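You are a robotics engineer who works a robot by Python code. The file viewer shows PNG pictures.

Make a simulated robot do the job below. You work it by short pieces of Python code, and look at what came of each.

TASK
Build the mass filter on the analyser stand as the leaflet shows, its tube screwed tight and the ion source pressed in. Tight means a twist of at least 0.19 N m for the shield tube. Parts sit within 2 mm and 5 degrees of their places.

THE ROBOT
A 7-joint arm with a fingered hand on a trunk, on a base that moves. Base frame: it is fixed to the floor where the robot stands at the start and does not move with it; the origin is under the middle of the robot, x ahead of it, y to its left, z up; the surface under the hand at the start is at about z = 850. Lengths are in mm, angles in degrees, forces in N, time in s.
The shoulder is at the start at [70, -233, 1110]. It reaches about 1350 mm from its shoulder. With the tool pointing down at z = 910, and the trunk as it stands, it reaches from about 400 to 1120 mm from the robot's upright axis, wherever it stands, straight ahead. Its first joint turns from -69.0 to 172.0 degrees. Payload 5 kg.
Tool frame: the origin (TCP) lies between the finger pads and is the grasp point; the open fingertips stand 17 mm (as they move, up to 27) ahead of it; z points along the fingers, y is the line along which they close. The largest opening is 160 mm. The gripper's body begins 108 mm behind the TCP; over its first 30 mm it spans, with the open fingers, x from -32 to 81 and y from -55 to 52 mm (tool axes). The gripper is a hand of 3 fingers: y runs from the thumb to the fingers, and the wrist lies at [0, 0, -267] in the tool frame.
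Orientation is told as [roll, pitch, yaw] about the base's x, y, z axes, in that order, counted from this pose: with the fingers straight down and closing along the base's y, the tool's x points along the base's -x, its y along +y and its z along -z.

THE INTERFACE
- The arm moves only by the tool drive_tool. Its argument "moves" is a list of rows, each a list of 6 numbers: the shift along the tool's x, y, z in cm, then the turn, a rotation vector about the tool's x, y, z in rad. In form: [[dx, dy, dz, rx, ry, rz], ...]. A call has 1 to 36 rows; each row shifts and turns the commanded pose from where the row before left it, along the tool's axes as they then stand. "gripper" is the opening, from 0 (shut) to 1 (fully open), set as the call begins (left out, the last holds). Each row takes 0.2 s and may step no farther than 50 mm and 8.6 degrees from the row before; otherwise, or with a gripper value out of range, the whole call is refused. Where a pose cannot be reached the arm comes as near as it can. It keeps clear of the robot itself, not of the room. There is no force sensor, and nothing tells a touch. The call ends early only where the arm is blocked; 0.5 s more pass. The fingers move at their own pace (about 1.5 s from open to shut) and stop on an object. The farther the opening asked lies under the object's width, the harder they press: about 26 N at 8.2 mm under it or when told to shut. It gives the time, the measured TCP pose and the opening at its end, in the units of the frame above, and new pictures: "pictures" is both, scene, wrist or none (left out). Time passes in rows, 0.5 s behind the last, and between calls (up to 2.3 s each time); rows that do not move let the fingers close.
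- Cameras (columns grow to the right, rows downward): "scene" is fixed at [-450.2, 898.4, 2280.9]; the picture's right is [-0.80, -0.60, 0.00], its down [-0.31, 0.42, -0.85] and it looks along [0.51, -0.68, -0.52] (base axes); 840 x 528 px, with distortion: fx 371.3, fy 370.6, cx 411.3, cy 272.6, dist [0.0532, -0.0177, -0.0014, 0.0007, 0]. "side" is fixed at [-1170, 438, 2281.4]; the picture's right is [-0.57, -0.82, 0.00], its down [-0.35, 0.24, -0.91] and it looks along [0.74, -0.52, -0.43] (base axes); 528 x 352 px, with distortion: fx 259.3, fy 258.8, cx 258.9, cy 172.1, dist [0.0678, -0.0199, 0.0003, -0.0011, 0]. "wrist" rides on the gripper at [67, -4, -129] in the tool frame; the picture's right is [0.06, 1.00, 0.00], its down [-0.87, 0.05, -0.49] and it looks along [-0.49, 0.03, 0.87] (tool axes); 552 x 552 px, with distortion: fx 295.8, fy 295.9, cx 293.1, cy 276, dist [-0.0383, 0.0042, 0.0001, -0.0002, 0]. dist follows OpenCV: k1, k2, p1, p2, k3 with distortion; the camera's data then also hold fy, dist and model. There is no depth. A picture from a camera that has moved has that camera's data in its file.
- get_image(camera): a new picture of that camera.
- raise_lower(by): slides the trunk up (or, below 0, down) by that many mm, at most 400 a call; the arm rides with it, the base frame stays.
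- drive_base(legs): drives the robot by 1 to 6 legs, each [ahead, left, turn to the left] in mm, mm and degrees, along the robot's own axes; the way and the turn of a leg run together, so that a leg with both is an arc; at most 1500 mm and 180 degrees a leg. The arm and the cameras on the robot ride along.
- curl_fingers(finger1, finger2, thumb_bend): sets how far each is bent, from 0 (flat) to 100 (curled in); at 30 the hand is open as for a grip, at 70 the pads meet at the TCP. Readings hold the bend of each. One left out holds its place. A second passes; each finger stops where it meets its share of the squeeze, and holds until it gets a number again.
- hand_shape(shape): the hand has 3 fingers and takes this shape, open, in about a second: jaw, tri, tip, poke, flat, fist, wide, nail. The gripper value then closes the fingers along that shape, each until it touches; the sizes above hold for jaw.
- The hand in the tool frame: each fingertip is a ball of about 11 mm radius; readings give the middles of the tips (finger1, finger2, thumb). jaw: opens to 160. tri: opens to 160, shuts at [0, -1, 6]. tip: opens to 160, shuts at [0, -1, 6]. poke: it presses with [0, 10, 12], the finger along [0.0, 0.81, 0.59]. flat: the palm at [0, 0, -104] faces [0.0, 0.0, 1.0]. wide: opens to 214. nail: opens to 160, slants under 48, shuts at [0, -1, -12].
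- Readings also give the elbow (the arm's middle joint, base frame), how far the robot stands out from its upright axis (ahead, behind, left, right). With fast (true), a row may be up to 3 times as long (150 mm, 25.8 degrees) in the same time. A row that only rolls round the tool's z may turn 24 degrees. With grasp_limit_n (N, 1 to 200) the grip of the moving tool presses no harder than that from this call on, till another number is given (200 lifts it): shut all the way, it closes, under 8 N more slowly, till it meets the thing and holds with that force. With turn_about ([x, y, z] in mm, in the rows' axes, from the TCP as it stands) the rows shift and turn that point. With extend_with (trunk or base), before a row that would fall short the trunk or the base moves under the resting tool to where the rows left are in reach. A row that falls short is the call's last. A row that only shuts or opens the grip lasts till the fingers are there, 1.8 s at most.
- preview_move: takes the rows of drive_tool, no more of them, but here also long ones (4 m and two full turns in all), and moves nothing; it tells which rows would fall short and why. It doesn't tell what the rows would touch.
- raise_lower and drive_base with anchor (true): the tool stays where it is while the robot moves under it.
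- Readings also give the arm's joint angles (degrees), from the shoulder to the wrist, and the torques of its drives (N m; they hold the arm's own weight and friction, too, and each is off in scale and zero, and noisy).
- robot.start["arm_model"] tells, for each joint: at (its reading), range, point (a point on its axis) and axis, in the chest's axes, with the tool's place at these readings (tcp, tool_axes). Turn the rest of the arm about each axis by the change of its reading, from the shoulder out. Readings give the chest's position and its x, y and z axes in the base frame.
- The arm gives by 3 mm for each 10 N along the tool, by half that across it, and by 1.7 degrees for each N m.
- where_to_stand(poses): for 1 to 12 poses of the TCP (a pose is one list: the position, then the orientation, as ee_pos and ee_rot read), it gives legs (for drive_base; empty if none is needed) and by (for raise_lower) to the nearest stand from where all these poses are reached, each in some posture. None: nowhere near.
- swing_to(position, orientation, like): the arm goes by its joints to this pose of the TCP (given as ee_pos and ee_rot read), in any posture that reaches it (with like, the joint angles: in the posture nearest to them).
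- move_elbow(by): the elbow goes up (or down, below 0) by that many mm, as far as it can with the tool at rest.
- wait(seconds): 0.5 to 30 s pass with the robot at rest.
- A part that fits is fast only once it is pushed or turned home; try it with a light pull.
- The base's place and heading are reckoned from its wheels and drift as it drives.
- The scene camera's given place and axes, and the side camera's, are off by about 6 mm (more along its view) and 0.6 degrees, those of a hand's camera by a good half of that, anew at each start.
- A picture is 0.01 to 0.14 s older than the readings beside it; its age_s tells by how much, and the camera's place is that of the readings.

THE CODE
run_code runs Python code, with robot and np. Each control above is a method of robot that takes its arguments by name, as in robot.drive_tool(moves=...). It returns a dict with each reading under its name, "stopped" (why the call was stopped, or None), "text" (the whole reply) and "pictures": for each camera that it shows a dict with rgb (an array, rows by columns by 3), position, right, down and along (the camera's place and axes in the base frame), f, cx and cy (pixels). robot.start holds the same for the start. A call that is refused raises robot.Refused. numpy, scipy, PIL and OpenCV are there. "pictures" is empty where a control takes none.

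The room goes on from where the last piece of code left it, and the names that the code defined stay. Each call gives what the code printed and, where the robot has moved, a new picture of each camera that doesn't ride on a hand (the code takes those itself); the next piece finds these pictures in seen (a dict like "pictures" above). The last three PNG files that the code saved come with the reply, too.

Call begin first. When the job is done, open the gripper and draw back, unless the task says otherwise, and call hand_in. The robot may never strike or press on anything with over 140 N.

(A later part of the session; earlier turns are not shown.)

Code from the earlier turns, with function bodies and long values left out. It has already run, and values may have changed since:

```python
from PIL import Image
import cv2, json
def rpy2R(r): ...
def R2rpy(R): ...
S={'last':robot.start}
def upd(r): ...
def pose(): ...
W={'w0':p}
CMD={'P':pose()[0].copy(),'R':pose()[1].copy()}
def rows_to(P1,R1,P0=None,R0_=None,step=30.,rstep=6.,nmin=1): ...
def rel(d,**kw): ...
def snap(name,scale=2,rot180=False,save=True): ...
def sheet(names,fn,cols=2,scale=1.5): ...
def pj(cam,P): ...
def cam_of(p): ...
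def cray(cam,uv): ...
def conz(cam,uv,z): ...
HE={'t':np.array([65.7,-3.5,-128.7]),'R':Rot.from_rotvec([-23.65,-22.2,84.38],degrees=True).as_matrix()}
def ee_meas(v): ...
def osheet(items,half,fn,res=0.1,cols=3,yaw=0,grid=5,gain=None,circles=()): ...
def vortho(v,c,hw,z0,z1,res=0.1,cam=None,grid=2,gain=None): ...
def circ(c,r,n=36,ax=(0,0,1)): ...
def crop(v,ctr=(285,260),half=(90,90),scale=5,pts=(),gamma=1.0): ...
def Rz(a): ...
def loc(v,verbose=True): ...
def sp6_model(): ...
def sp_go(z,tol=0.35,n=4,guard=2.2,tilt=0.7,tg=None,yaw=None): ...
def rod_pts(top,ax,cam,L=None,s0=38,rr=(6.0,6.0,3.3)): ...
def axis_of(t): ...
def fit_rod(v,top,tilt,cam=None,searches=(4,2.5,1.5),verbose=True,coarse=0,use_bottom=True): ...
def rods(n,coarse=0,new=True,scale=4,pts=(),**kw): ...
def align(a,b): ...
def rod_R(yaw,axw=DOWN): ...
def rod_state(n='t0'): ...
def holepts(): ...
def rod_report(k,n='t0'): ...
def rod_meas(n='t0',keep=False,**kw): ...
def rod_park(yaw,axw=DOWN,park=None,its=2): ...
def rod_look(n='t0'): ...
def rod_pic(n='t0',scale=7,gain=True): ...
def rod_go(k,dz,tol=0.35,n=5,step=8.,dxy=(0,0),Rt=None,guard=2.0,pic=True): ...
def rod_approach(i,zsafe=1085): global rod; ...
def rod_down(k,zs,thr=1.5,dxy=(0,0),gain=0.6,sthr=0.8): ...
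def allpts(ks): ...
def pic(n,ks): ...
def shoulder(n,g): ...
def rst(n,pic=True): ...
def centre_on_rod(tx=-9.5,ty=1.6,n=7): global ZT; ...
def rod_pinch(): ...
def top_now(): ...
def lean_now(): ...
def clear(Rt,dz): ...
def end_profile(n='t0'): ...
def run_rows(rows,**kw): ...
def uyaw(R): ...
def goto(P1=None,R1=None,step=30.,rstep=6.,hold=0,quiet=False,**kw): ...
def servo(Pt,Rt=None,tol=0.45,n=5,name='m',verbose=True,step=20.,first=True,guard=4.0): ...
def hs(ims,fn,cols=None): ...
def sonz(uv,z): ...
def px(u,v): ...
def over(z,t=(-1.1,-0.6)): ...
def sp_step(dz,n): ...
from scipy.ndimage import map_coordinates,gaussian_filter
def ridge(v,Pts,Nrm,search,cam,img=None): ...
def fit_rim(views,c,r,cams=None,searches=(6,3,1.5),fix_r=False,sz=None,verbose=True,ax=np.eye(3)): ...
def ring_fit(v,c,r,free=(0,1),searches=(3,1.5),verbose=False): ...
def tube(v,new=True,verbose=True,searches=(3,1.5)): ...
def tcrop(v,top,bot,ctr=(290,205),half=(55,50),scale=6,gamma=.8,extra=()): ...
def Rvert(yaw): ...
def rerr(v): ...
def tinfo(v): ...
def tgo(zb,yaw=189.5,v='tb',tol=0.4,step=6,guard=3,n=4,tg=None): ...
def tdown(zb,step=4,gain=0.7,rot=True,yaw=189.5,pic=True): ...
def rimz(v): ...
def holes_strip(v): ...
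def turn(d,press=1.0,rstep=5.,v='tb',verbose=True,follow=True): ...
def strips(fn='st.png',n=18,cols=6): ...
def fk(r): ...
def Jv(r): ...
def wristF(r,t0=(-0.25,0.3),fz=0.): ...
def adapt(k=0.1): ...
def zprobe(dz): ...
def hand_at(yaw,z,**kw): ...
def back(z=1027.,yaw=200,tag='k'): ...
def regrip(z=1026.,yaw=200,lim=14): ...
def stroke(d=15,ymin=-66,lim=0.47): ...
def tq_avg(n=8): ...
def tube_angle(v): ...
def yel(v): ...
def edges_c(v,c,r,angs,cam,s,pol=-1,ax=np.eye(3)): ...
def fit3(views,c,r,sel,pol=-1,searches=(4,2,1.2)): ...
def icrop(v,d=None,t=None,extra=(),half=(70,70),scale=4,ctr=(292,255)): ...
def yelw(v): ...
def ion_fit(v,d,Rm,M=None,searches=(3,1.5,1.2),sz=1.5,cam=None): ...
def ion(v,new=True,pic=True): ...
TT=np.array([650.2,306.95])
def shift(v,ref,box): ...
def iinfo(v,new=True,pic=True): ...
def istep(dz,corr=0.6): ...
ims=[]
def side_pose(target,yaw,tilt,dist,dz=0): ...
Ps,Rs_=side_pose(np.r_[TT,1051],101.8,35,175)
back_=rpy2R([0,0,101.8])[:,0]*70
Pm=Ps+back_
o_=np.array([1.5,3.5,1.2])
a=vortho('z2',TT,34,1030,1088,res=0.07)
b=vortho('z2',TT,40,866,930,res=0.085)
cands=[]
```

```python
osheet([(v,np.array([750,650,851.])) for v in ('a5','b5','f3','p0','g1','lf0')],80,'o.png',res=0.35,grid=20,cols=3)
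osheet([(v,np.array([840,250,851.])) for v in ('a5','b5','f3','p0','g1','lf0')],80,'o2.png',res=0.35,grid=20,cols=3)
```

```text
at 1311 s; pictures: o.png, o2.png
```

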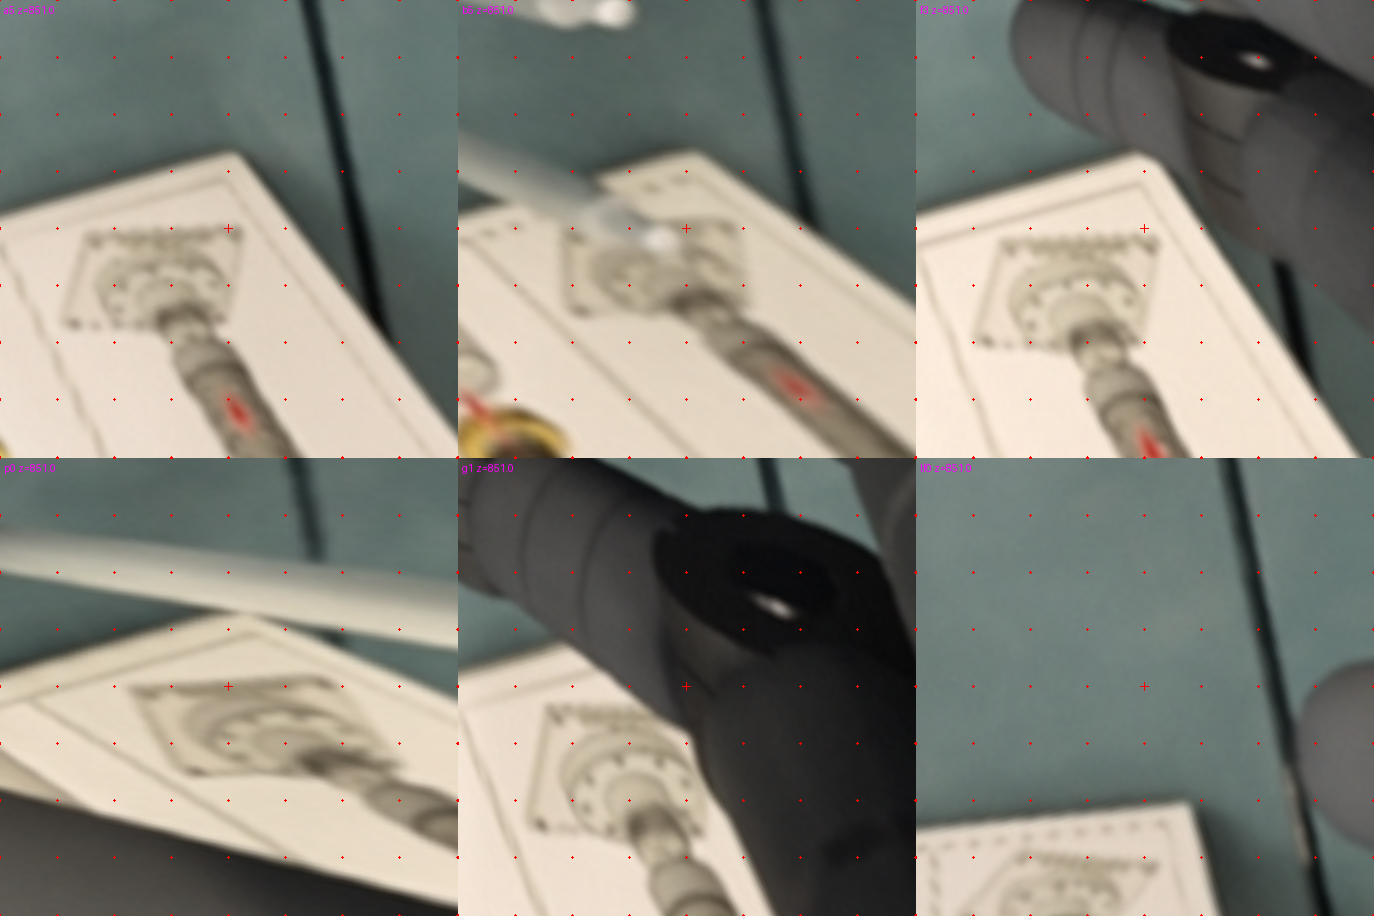

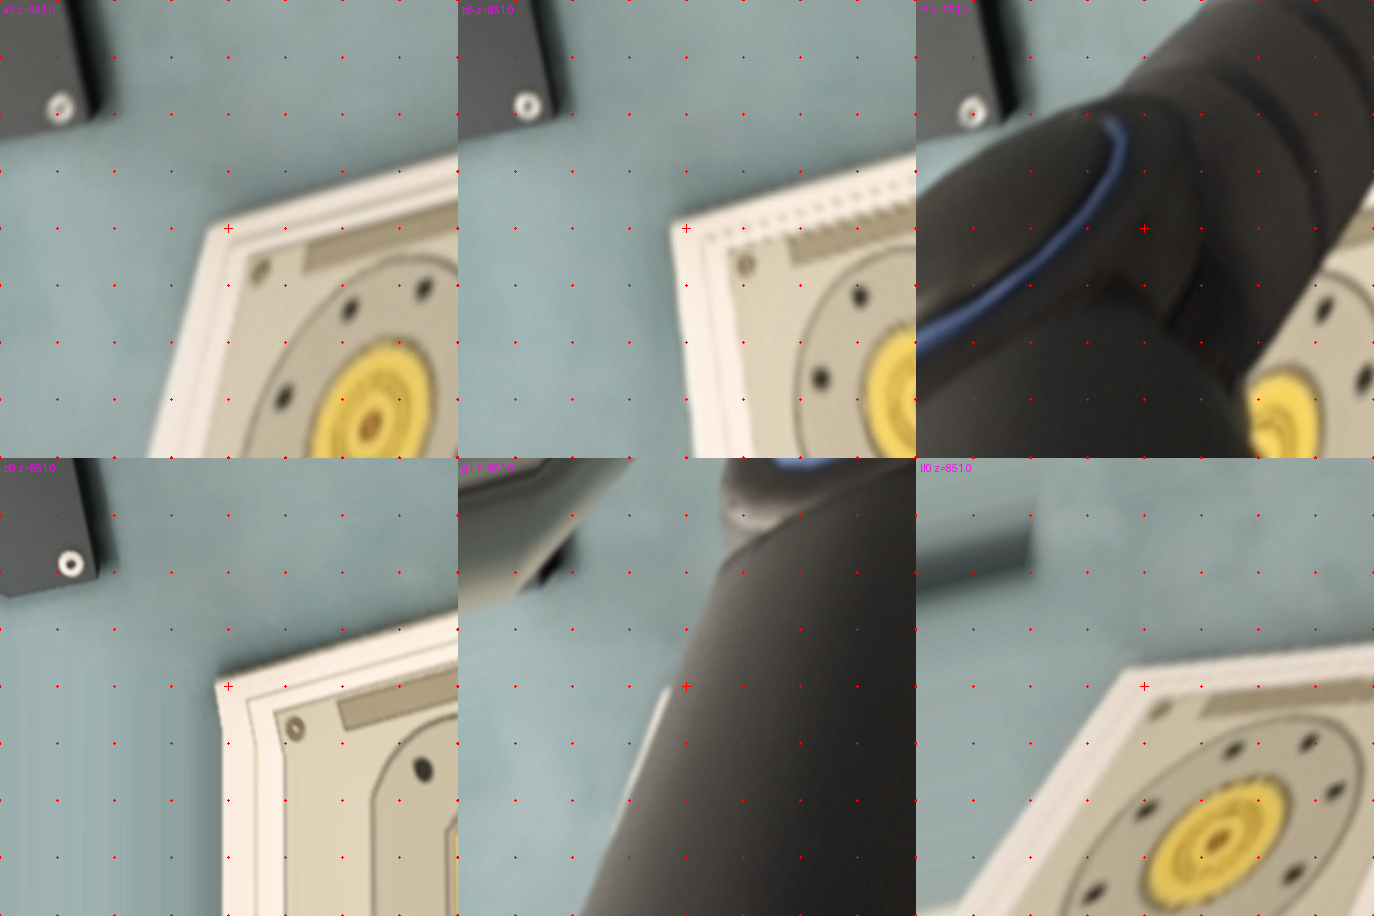

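```python
r=upd(robot.drive_base(legs=[[50,300,0]],anchor=True));print(r['text']);CMD['P'],CMD['R']=pose()
for b in (15,0):
    r=upd(robot.curl_fingers(finger1=70,finger2=70,thumb_bend=b));r=upd(robot.wait(seconds=0.5));print(b,r['fingertips'],r['bend']);snap('th%d'%b,save=False)
sheet(['th15','th0'],'c.png',scale=1.4)
```

```text
time: 1317.9
ee_pos: [694.8, 600.7, 1152.4]
ee_rot: [0.2, -0.1, 11.6]
width: 47.8
shape: jaw
bend: [58.0, 58.0, 58.0]
fingertips: [[15.0, 34.3, 5.6], [-14.4, 33.7, 7.7], [-0.4, -36.4, 3.4]]
joint angles: [125.7, 32.8, -123.7, 106.7, -69.3, 24.3, 69.8]
joint torques: [30.03, -11.42, 20.17, -5.53, -0.21, 0.37, 0.16]
elbow: [494.8, 229.5, 1628.5]
trunk travel left (down, up): [-751.0, 189.0]
robot x, y, heading: [-78.6, 629.3, 11.9]
stands out: [812.0, 280.0, 280.0, 612.0]
chest position: [-73.6, 629.5, 1360.0]
chest axes: [[0.9787, 0.2051, -0.0044], [-0.2051, 0.9787, 0.0033], [0.005, -0.0024, 1.0]]
15 [[15.6, 10.0, 5.4], [-14.6, 10.9, 7.0], [-0.8, -87.9, 4.7]] [70.0, 70.0, 35.0]
0 [[15.6, 10.0, 5.4], [-14.6, 10.9, 7.0], [0.2, -121.6, -14.5]] [70.0, 70.0, 28.0]
at 1321 s; pictures: scene, side, c.png
```

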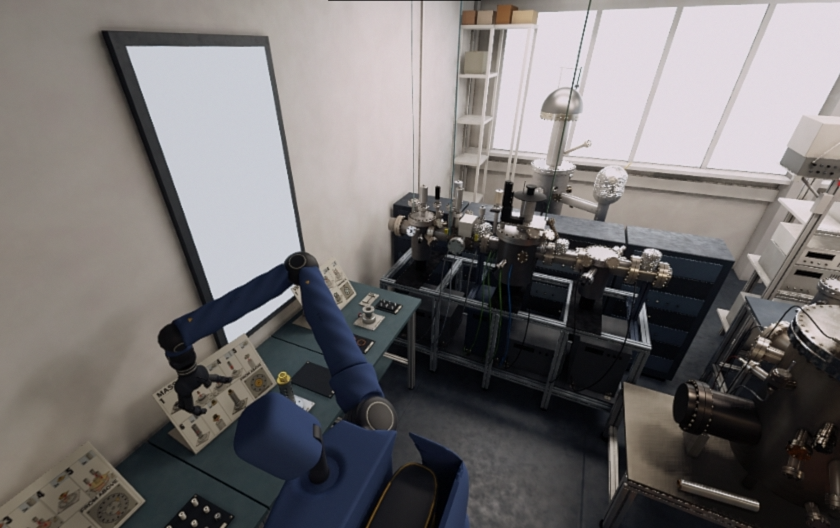

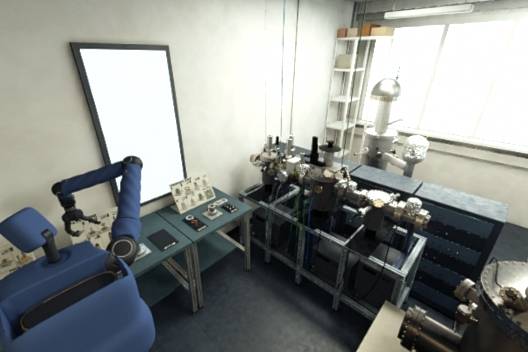

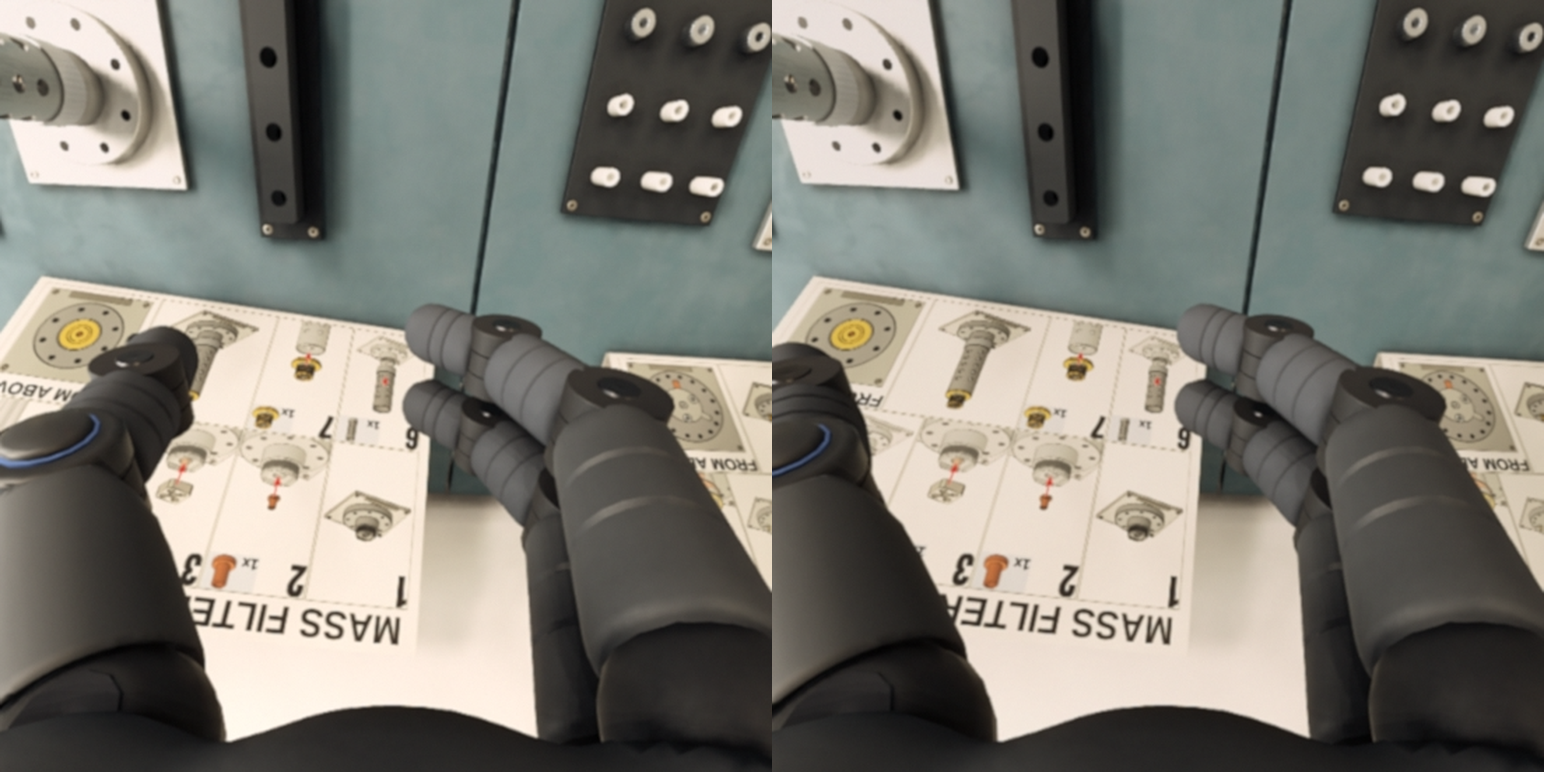

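```python
r=upd(robot.curl_fingers(thumb_bend=0));r=upd(robot.wait(seconds=1.0));print(r['fingertips'],r['bend'],r['stands out'])
CMD['P'],CMD['R']=pose();snap('lf1')
a_=W['lf0']['rgb'].astype(np.float32).mean(2);b_=W['lf1']['rgb'].astype(np.float32).mean(2)
pts=np.array([[22,16],[54,18],[82,46],[90,82],[75,106],[46,104],[191,41],[196,94],[199,142],[191,164],[224,166],[409,146],[504,155],[433,126],[469,130],[444,75],[482,78]],np.float32)
q,st,er=cv2.calcOpticalFlowPyrLK(a_.astype(np.uint8),b_.astype(np.uint8),pts.reshape(-1,1,2),None,winSize=(15,15),maxLevel=2);q=q.reshape(-1,2)
zz=np.array([874.4]*6+[886]*3+[856]*4+[880]*4)
X0=np.array([conz(cam_of(W['lf0']),[p_],z)[0] for p_,z in zip(pts,zz)])
P,R=ee_meas('lf1');cam1=(P+R@HE['t'],R@HE['R']);X1=np.array([conz(cam1,[p_],z)[0] for p_,z in zip(q,zz)])
print(np.round(X0-X1,1)[:,:2].T);DRIFT=np.median(X0-X1,0);print('my frame minus readings',DRIFT)
```

```text
[[15.6, 10.0, 5.4], [-14.6, 10.9, 7.0], [-0.1, -120.4, -12.4]] [70.0, 70.0, 30.0] [812.0, 280.0, 280.0, 612.0]
[[-1.9 -2.  -1.8 -1.8 -1.7 -1.7 -2.2 -2.1 -2.1 -1.8 -2.2 -2.4 -2.7 -2.5 -2.6 -2.6 -2.6]
 [ 2.7  2.8  3.   3.2  3.1  2.9  3.4  3.6  3.6  3.7  3.7  3.6  3.6  3.9  3.9  3.7  3.8]]
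my frame minus readings [-2.12  3.59  0.  ]
at 1324 s; pictures: scene, side, lf1.png
```

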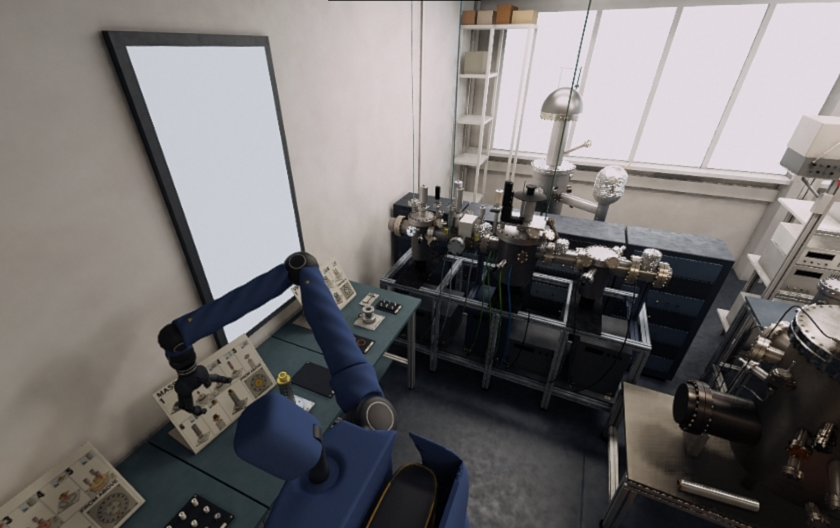

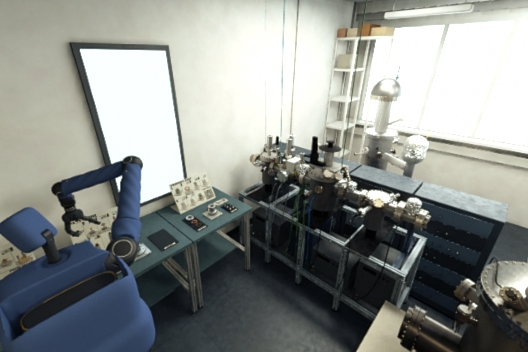

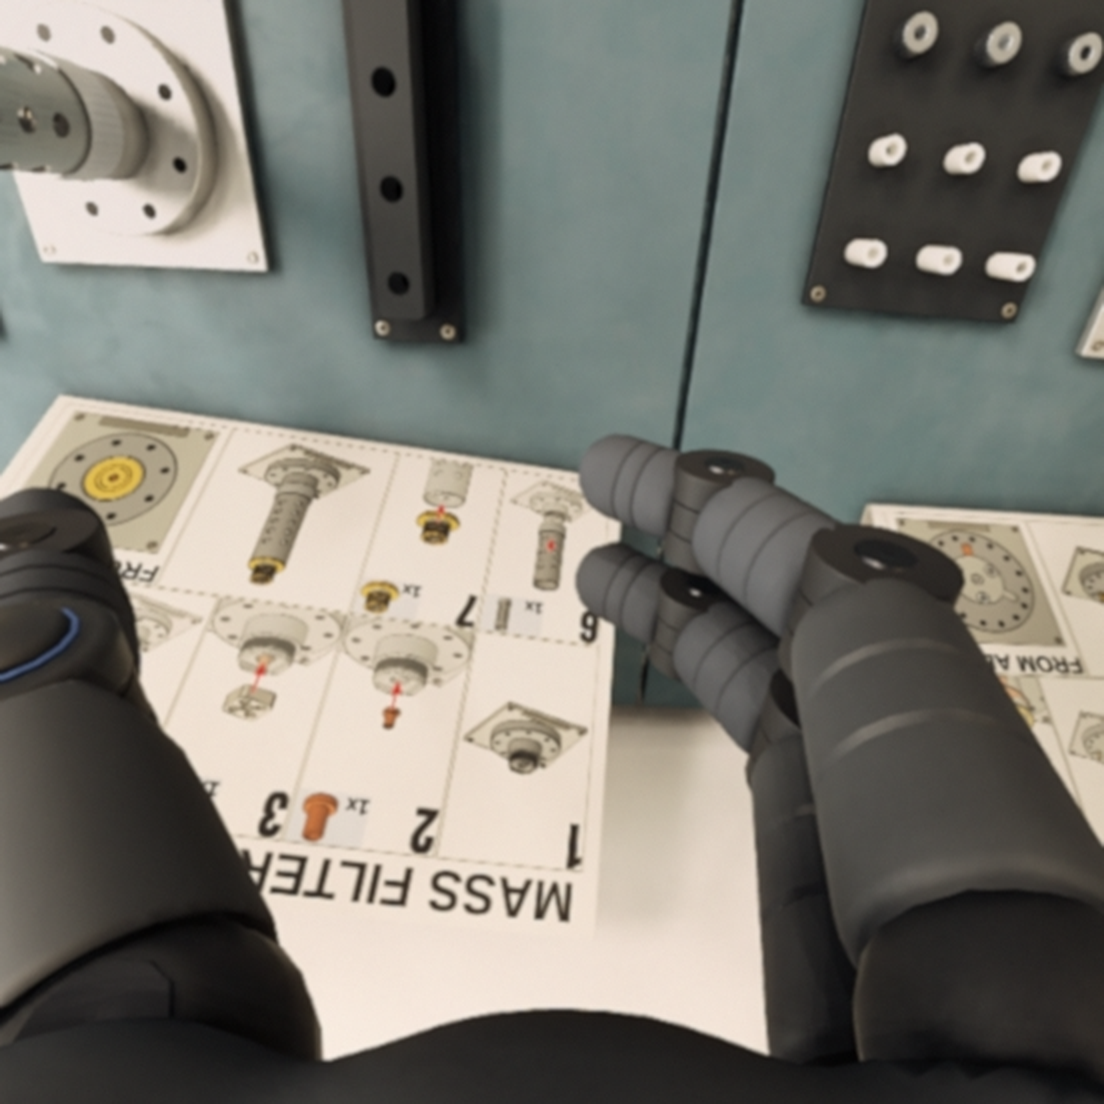

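```python
print('wall foot',conz(cam_of(W['lf0']),[[310,352],[390,356]],850))
def dloc(v):
    P,R=ee_meas(v);P=P+DRIFT;W[v]['tcp']=(P,R);W[v]['cam']=(P+R@HE['t'],R@HE['R']);return P,R
BL=np.array([790,665.5]);HD=6.0
def cardpt(d,s,z,bl=BL,hd=HD): return np.r_[bl+Rz(hd)[:2,:2]@[d,s],z]
r=upd(robot.curl_fingers(thumb_bend=68));r=upd(robot.wait(seconds=0.7));print(r['fingertips'])
CMD['P'],CMD['R']=pose();Rl=rpy2R([0,0,HD])
p_a=cardpt(20,105,1150)-DRIFT;p_b=cardpt(105,105,1060)-DRIFT;p_c=cardpt(105,105,885)-DRIFT
print(robot.preview_move(moves=rows_to(p_a,Rl,step=40)+rows_to(p_b,Rl,P0=p_a,R0_=Rl,step=40)+rows_to(p_c,Rl,P0=p_b,R0_=Rl,step=40))['text'])
goto(p_a,Rl,step=25,quiet=True);goto(p_b,step=15,hold=2);snap('lf2');print(dloc('lf2')[0]);print(S['last']['joint angles'],S['last']['elbow'],fk(S['last'])[0][4:])
```

```text
wall foot [[1019.16  733.08  850.  ]
 [ 988.67  891.02  850.  ]]
[[15.6, 10.0, 5.4], [-14.6, 10.9, 7.0], [-0.3, -17.9, 5.5]]
every row is in reach
fingertips at the last pose, as now bent (base frame): [[869.0, 784.0, 878.0], [899.0, 788.0, 877.0], [887.0, 758.0, 878.0]]
 t 1330.2 pos [885.6, 776.4, 1060.1] rot [-0.1, 0.4, 6.1] w 15.4 err [ 0.03 -0.91  0.1 ] [-0.14  0.39  0.1 ] 
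[ 883.17  780.87 1059.77]
[110.1, 7.4, -128.3, 63.2, -66.4, 33.3, 61.8] [569.3, 484.4, 1534.0] [[ 834.17  797.01 1409.39]
 [ 882.14  777.5  1330.64]
 [ 882.03  777.47 1275.64]]
at 1330 s; pictures: scene, side, lf2.png
```

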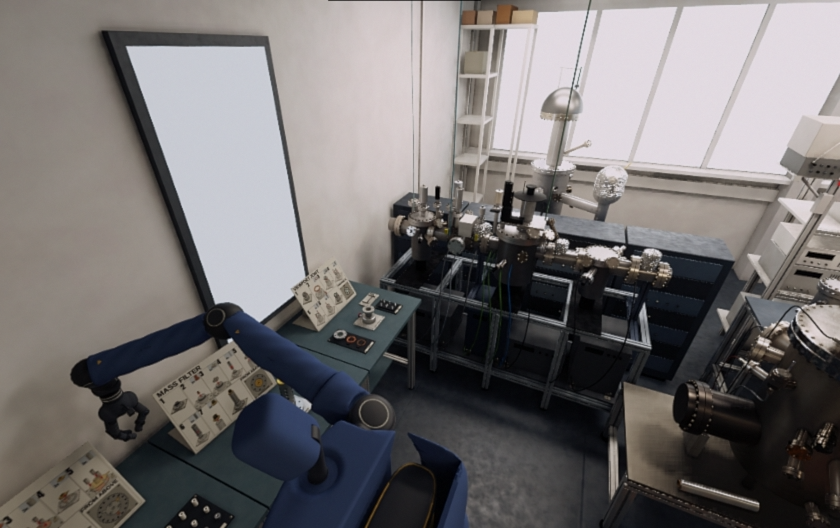

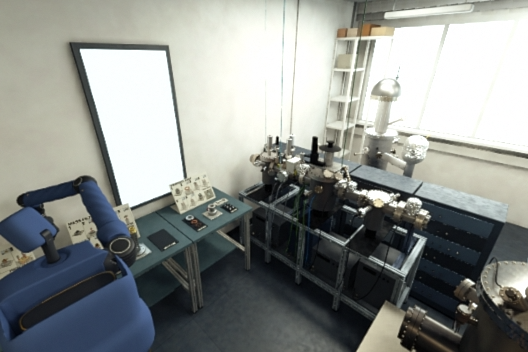

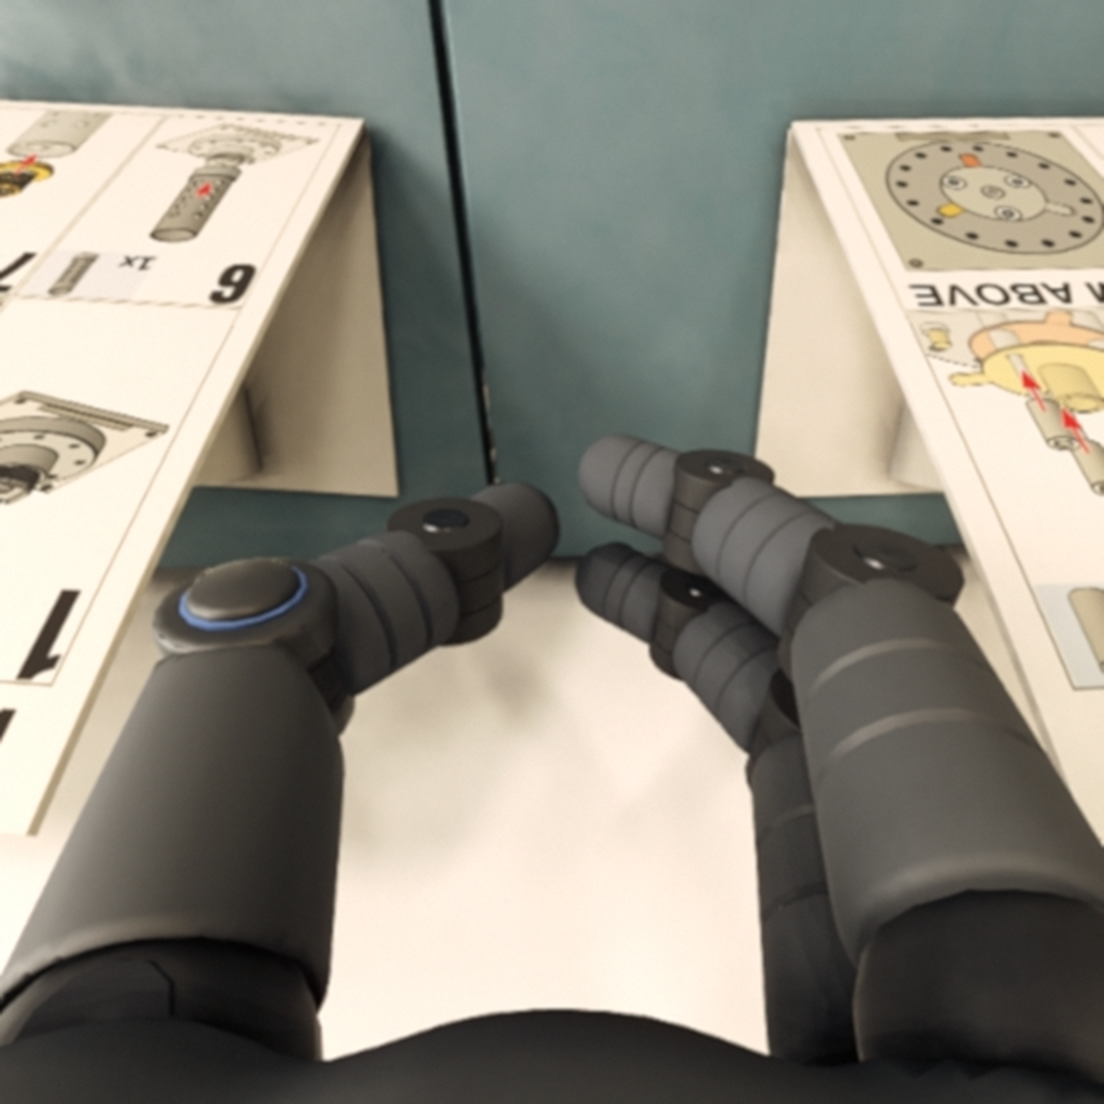

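```python
cam=cam_of(W['lf2']);print('bl, foot rear, rib',conz(cam,[[182,59.5],[199,248.5],[130,235]],853))
d=cray(cam,[[16.5,418],[100,231]]);nrm=Rz(HD)@[0,1,0];X=cam[0]+d*(((np.r_[BL,850]-cam[0])@nrm)/(d@nrm))[:,None];Xc=(X-np.r_[BL,850])@Rz(HD);print('edge pts in card frame',Xc,np.degrees(np.arctan2(Xc[:,0],Xc[:,2])))
goto(cardpt(110,105,960)-DRIFT,step=15,quiet=True);goto(cardpt(110,105,888)-DRIFT,step=10,hold=2);snap('lf3',save=False);dloc('lf3')
for b in (45,25,0,0):
    r=upd(robot.curl_fingers(thumb_bend=b));r=upd(robot.wait(seconds=0.5));print(b,r['fingertips'][2],r['ee_pos'])
snap('lf4',save=False);dloc('lf4');sheet(['lf3','lf4'],'c.png',scale=1.5)
```

```text
bl, foot rear, rib [[789.47 663.97 853.  ]
 [981.84 684.12 853.  ]
 [977.6  600.47 853.  ]]
edge pts in card frame [[148.93   0.   265.39]
 [101.28   0.   182.35]] [29.3  29.05]
 t 1334.2 pos [889.9, 776.1, 886.5] rot [-0.1, 0.4, 6.1] w 15.4 err [-0.64 -1.73 -1.5 ] [-0.14  0.39  0.1 ] 
45 [0.7, -62.8, 5.0] [889.9, 776.0, 886.6]
25 [0.2, -90.5, 4.0] [889.9, 776.0, 886.6]
0 [0.1, -120.8, -14.4] [889.9, 776.1, 886.6]
0 [0.1, -120.8, -14.4] [889.9, 776.0, 886.6]
at 1341 s; pictures: scene, side, c.png
```

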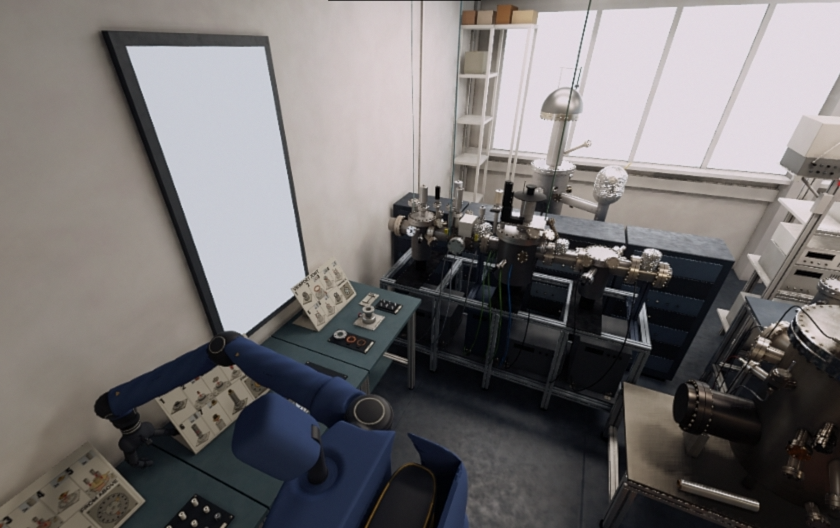

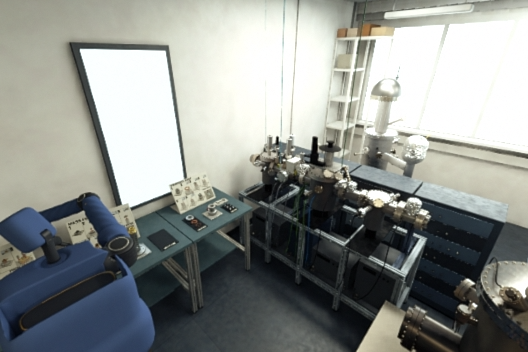

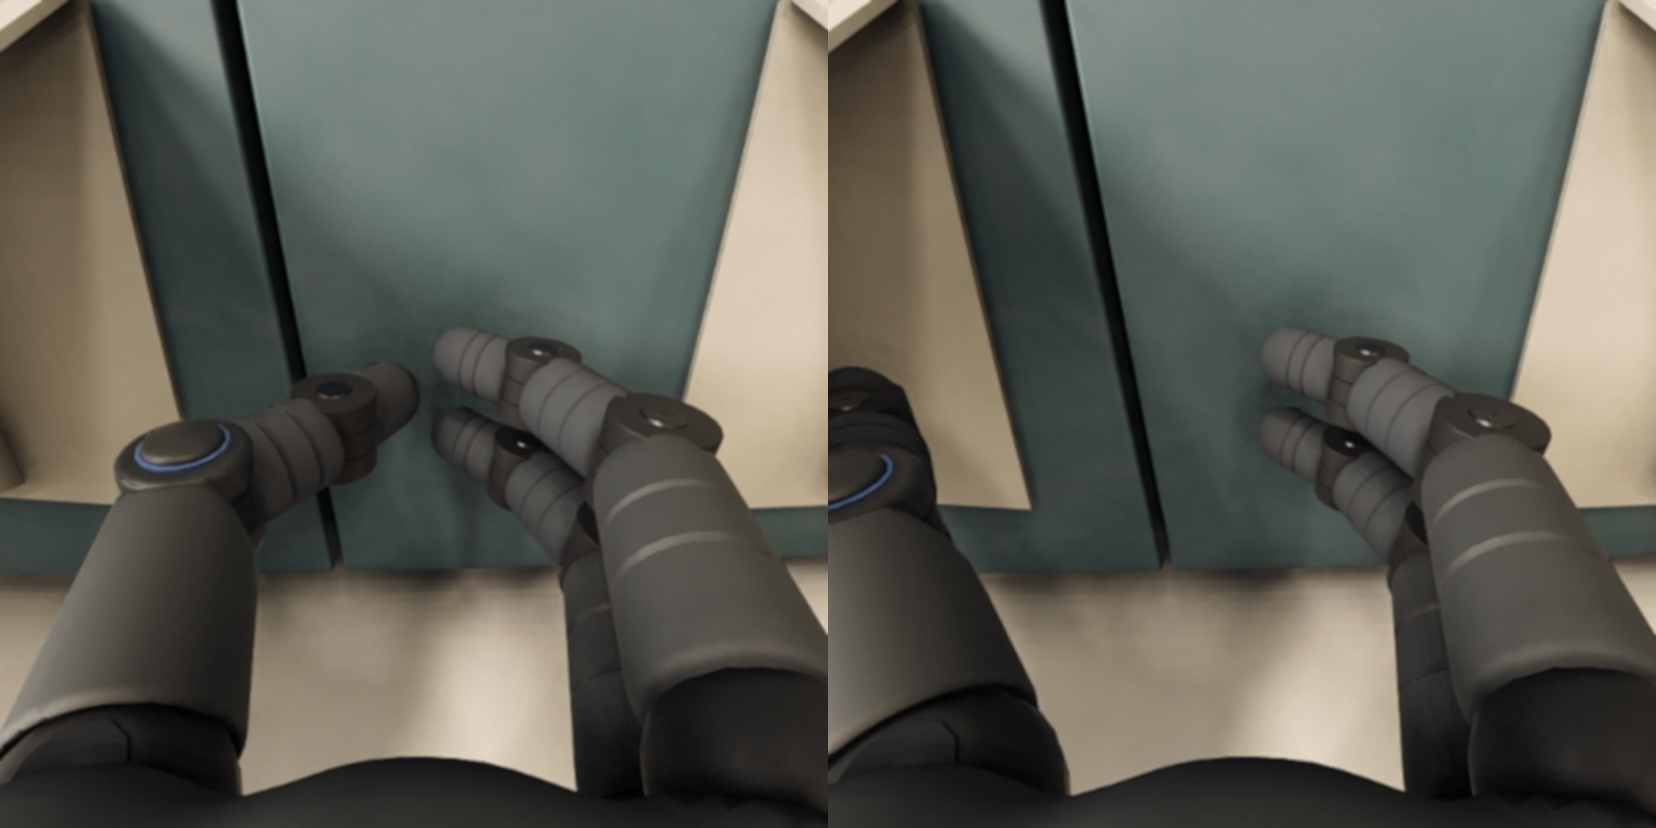

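```python
FC={'p':np.array([981.8,684.1,853.])};FC0=np.array([908.6,704.7])
def foot(v='lf',pic=True):
    snap(v,save=False);P,R=dloc(v);cam=cam_of(W[v]);u=pj(cam,FC['p'])[0];g=gaussian_filter(W[v]['rgb'][...,0].astype(np.float32),1.0)
    # quadrant template: bright to the upper left of the corner
    best=None
    for dy in range(-14,15):
        for dx in range(-14,15):
            x,y=int(u[0]+dx),int(u[1]+dy);s=g[y-5:y-1,x-7:x-2].mean()-max(g[y+1:y+5,x-7:x-2].mean(),g[y-5:y-1,x+1:x+6].mean())
            if best is None or s>best[0]:best=(s,x,y)
    c=cv2.cornerSubPix(g,np.array([[best[1:]]],np.float32),(5,5),(-1,-1),(3,30,.01))[0,0]
    FC['p']=conz(cam,[c],853)[0];print('TCP',P,'foot corner',FC['p'][:2],'to go',FC0-FC['p'][:2],'lag',P-DRIFT-CMD['P'],'q %.0f'%best[0])
    if pic:ims.append(crop(v,ctr=(150,276),half=(150,276),scale=1,pts=[circ(FC['p'],4,16)]))
ims=[];foot()
goto(cardpt(110,96,888)-DRIFT,step=5,quiet=True,hold=1);foot();x0=FC['p'].copy()
for i in range(7):
    rel(Rz(HD)@[-8,0,0],step=4,quiet=True,hold=1);foot()
    if np.linalg.norm(FC['p']-x0)>6:break
hs(ims[-6:],'c.png')
```

```text
TCP [888.09 780.02 886.8 ] foot corner [980.41 683.84] to go [-71.81  20.86] lag [-0.33 -1.4  -1.2 ] q 109
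TCP [888.02 771.58 887.78] foot corner [980.89 683.05] to go [-72.29  21.65] lag [-1.34 -0.89 -0.22] q 108
TCP [880.63 768.95 886.79] foot corner [979.26 683.08] to go [-70.66  21.62] lag [-0.78 -2.69 -1.21] q 110
TCP [871.59 770.92 887.27] foot corner [979.89 684.34] to go [-71.29  20.36] lag [-1.86  0.12 -0.73] q 112
TCP [863.95 768.6  887.46] foot corner [979.66 682.88] to go [-71.06  21.82] lag [-1.54 -1.36 -0.54] q 102
TCP [856.98 767.91 886.64] foot corner [980.31 682.42] to go [-71.71  22.28] lag [-0.56 -1.21 -1.36] q 103
TCP [848.85 767.   887.  ] foot corner [979.72 683.08] to go [-71.12  21.62] lag [-0.73 -1.29 -1.  ] q 103
TCP [840.46 766.08 886.73] foot corner [979.84 682.7 ] to go [-71.24  22.  ] lag [-1.17 -1.37 -1.27] q 92
TCP [833.25 766.43 887.48] foot corner [974.87 683.8 ] to go [-66.27  20.9 ] lag [-0.42 -0.19 -0.52] q 96
at 1348 s; pictures: scene, side, c.png
```

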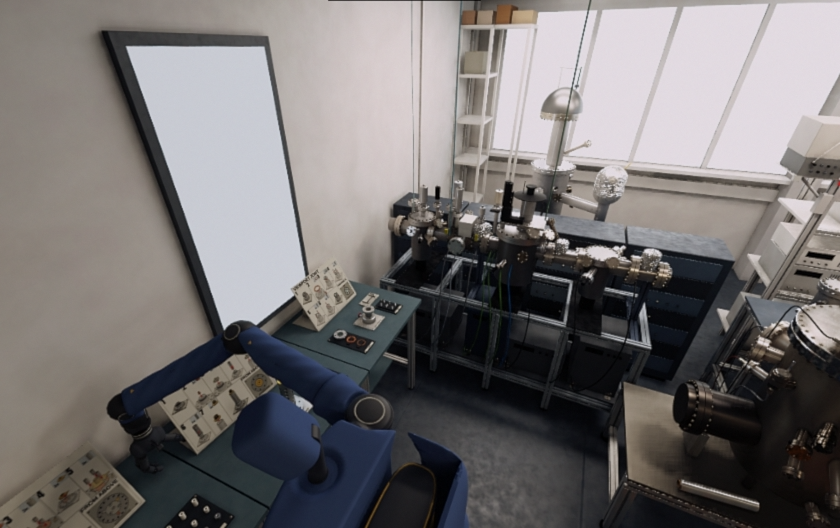

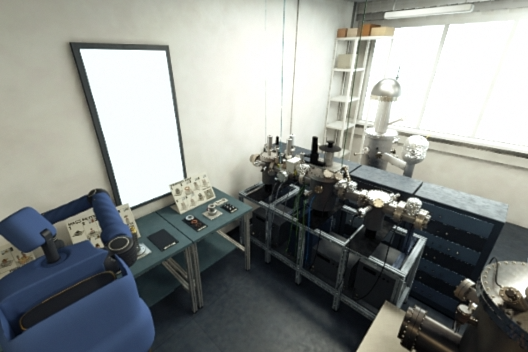

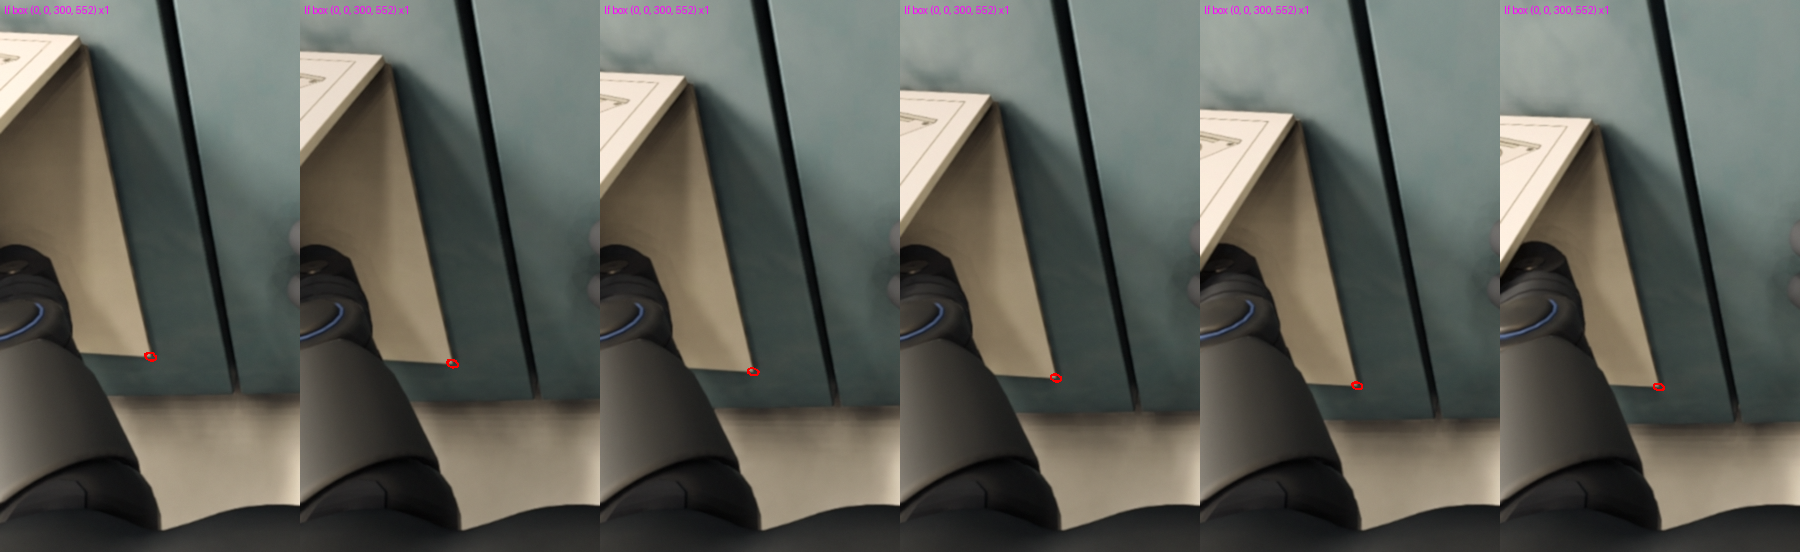

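```python
PIV=np.array([836,255,0.])-DRIFT;ims=[]
def arc(a):
    Pn=PIV+Rz(a)@(CMD['P']-PIV);FC['p']=PIV+DRIFT+Rz(a)@(FC['p']-PIV-DRIFT)
    goto(Pn,Rz(a)@CMD['R'],step=3,rstep=0.4,quiet=True,hold=1);foot();print('    thumb',S['last']['fingertips'][2])
for i in range(5):
    x_=FC['p'][0];arc(1.0)
    if x_-FC['p'][0]<3:print('not following');break
hs(ims[-6:],'c.png')
```

```text
TCP [825.22 766.21 886.2 ] foot corner [966.63 684.04] to go [-58.03  20.66] lag [ 0.48 -0.29 -1.8 ] q 100
    thumb [-0.2, -119.4, -12.1]
TCP [814.62 766.41 887.13] foot corner [960.63 683.7 ] to go [-52.03  21.  ] lag [-1.19  0.18 -0.87] q 94
    thumb [-0.1, -121.5, -13.9]
TCP [806.76 764.9  887.71] foot corner [955.55 683.26] to go [-46.95  21.44] lag [-0.14 -0.89 -0.29] q 96
    thumb [0.4, -119.5, -11.2]
TCP [795.78 763.79 887.25] foot corner [948.79 682.56] to go [-40.19  22.14] lag [-2.21 -1.42 -0.75] q 99
    thumb [-0.6, -120.5, -12.6]
TCP [787.2  763.27 887.8 ] foot corner [943.83 680.83] to go [-35.23  23.87] lag [-1.89 -1.2  -0.2 ] q 101
    thumb [0.5, -123.0, -15.3]
at 1355 s; pictures: scene, side, c.png
```

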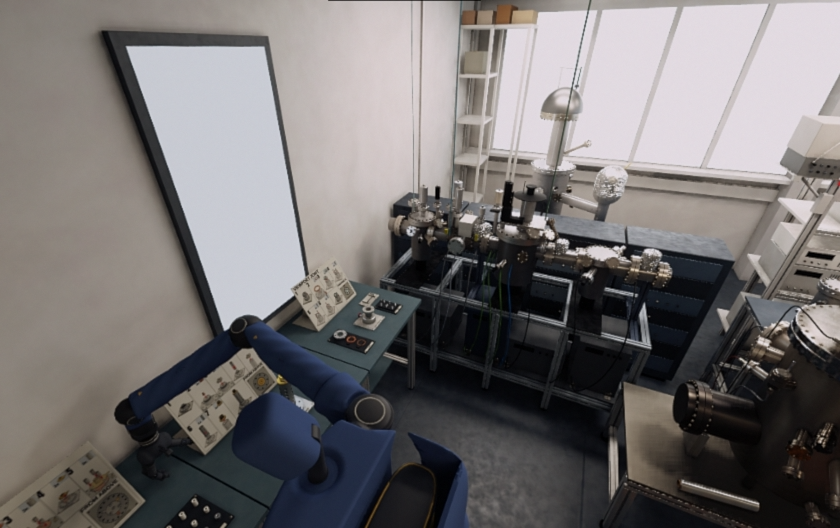

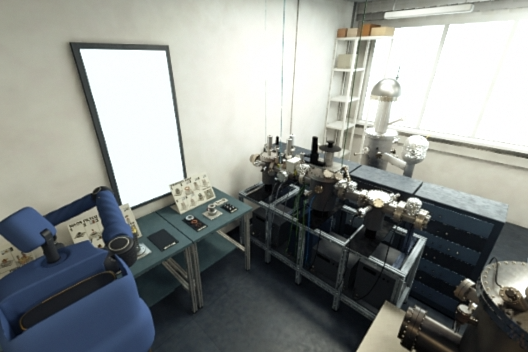

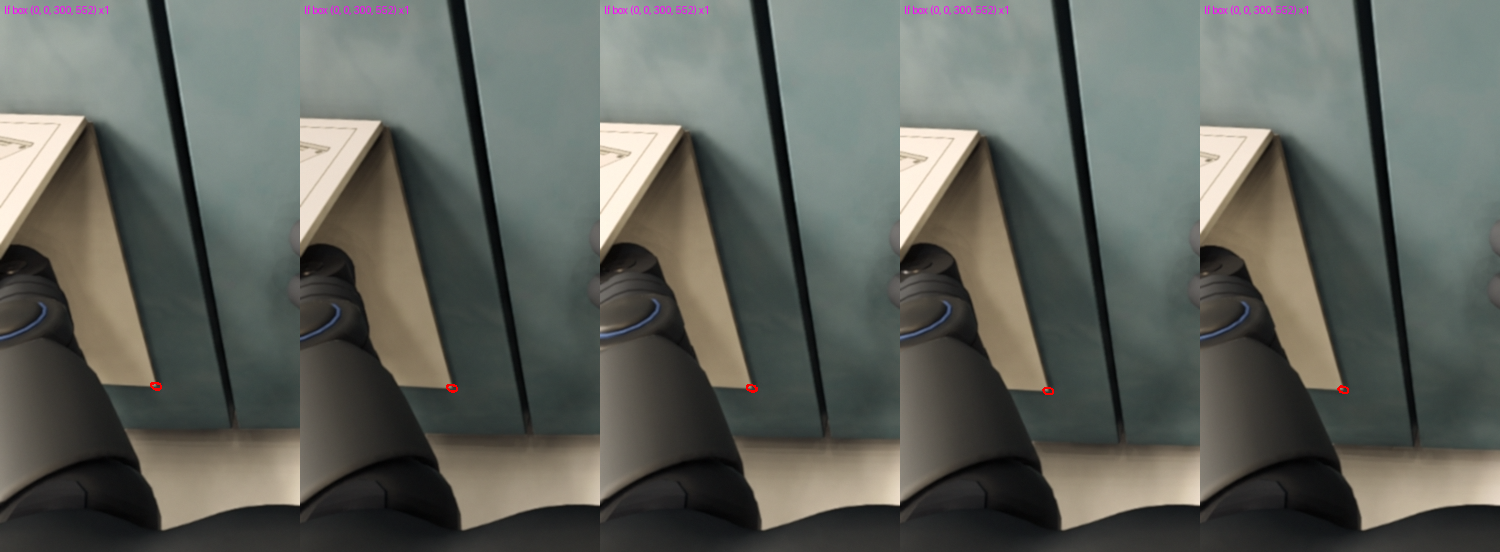

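```python
def card_pose(v,ublr):
    cam=cam_of(W[v]);bl=conz(cam,[ublr],853)[0][:2];fc=FC['p'][:2];hd=np.degrees(np.arctan2(*(fc-bl)[::-1]));return bl,hd
def report(bl,hd):
    for nm,(d,s) in dict(bl=(0,0),br=(0,-424),centre=(96,-212),topmid=(150,-212)).items():
        print(nm,cardpt(d,s,0,bl,hd)[:2],'off',cardpt(d,s,0,bl,hd)[:2]-cardpt(d,s,0,np.array([722.5,652]),15.8)[:2])
bl,hd=card_pose('lf',[73,130]);print(bl,hd,np.linalg.norm(FC['p'][:2]-bl));report(bl,hd)
P,R=W['lf']['tcp'];print('TCP in card frame',Rz(hd).T@(P-np.r_[bl,850]),R2rpy(R))
print('before');report(BL,HD)
Image.fromarray(W['lf']['rgb']).resize((1104,1104),Image.LANCZOS).save('lf.png')
```

```text
[755.32 644.32] 10.959770688779368 192.011088730704
bl [755.32 644.32] off [32.82 -7.68]
br [835.93 228.06] off [ -2.02 -15.96]
centre [889.87 454.44] off [ 17.28 -19.71]
topmid [942.89 464.71] off [ 18.33 -24.14]
TCP in card frame [ 53.91 110.71  37.8 ] [-0.08  0.09 11.09]
before
bl [790.  665.5] off [67.5 13.5]
br [834.32 243.82] off [-3.63 -0.2 ]
centre [907.63 464.7 ] off [35.04 -9.45]
topmid [961.34 470.34] off [ 36.78 -18.51]
at 1355 s; pictures: lf.png
```

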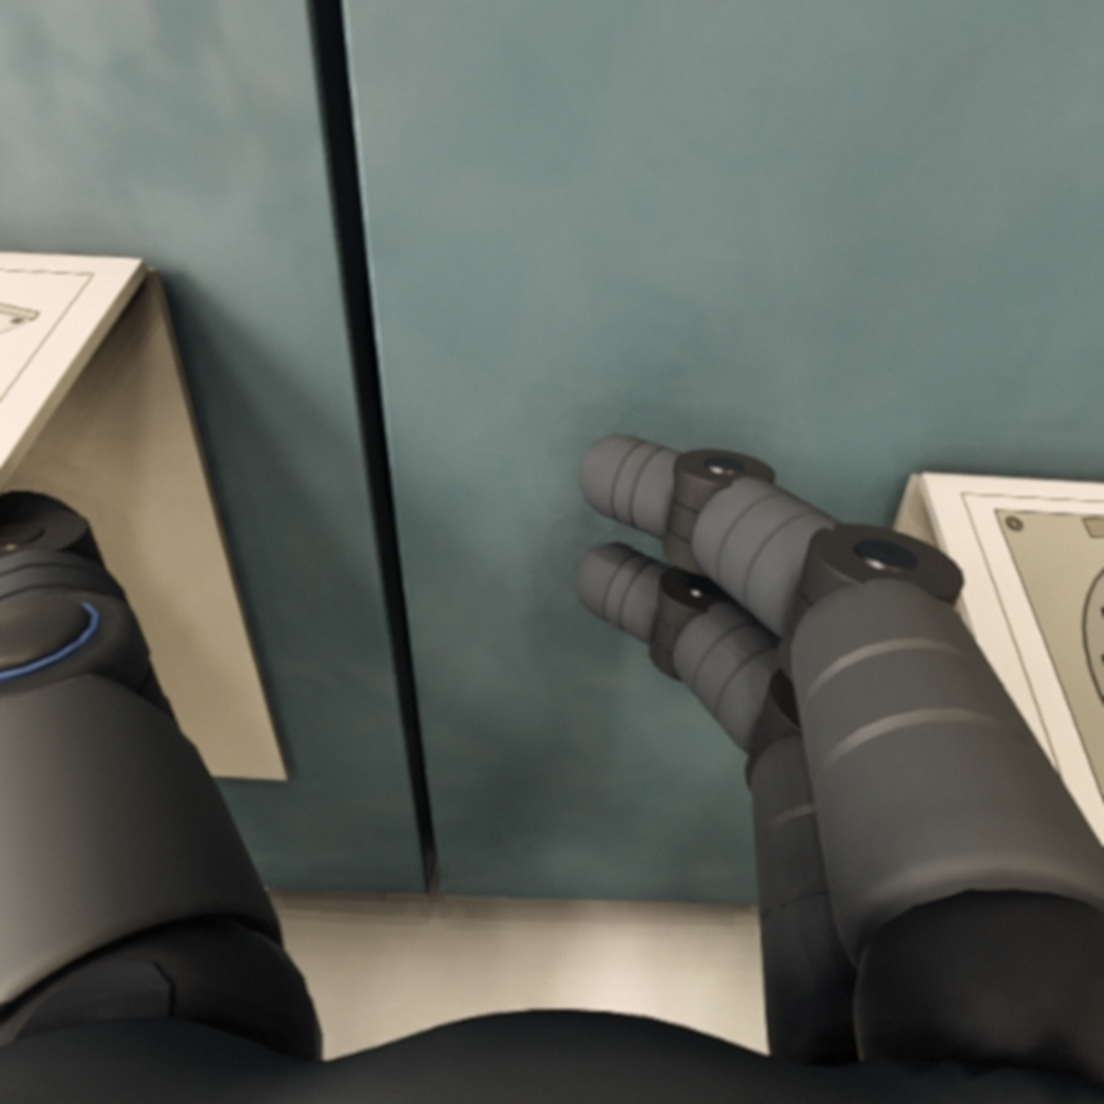

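```python
print('rack rear corners',conz(cam_of(W['lf0']),[[188,170],[232,172]],856)[:,:2])
ims=[]
rel(Rz(hd)@[22,0,0],step=5,quiet=True);rel(Rz(hd)@[0,-12,0],step=4,quiet=True,hold=1);foot()
for i in range(7):
    rel(Rz(hd+1)@[-7,0,0],step=3.5,quiet=True,hold=1);foot()
    if FC['p'][0]<921:break
hs(ims[-6:],'c.png');Image.fromarray(W['lf']['rgb']).resize((1104,1104),Image.LANCZOS).save('lf.png')
```

```text
rack rear corners [[734.29 470.48]
 [721.34 529.67]]
TCP [812.02 754.82 887.16] foot corner [941.88 680.8 ] to go [-33.28  23.9 ] lag [-0.95 -2.05 -0.84] q 116
TCP [805.22 753.26 886.73] foot corner [941.78 680.8 ] to go [-33.18  23.9 ] lag [-0.9  -2.16 -1.27] q 112
TCP [798.19 751.65 886.22] foot corner [939.59 680.36] to go [-30.99  24.34] lag [-1.08 -2.32 -1.78] q 102
TCP [791.88 751.37 886.63] foot corner [939.86 680.81] to go [-31.26  23.89] lag [-0.54 -1.15 -1.37] q 106
TCP [784.84 750.41 887.58] foot corner [934.03 679.81] to go [-25.43  24.89] lag [-0.74 -0.66 -0.42] q 105
TCP [778.65 748.3  887.35] foot corner [928.45 678.94] to go [-19.85  25.76] lag [-0.08 -1.32 -0.65] q 110
TCP [771.15 746.39 886.89] foot corner [919.2  676.78] to go [-10.6   27.92] lag [-0.73 -1.77 -1.11] q 99
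at 1363 s; pictures: scene, side, c.png, lf.png
```

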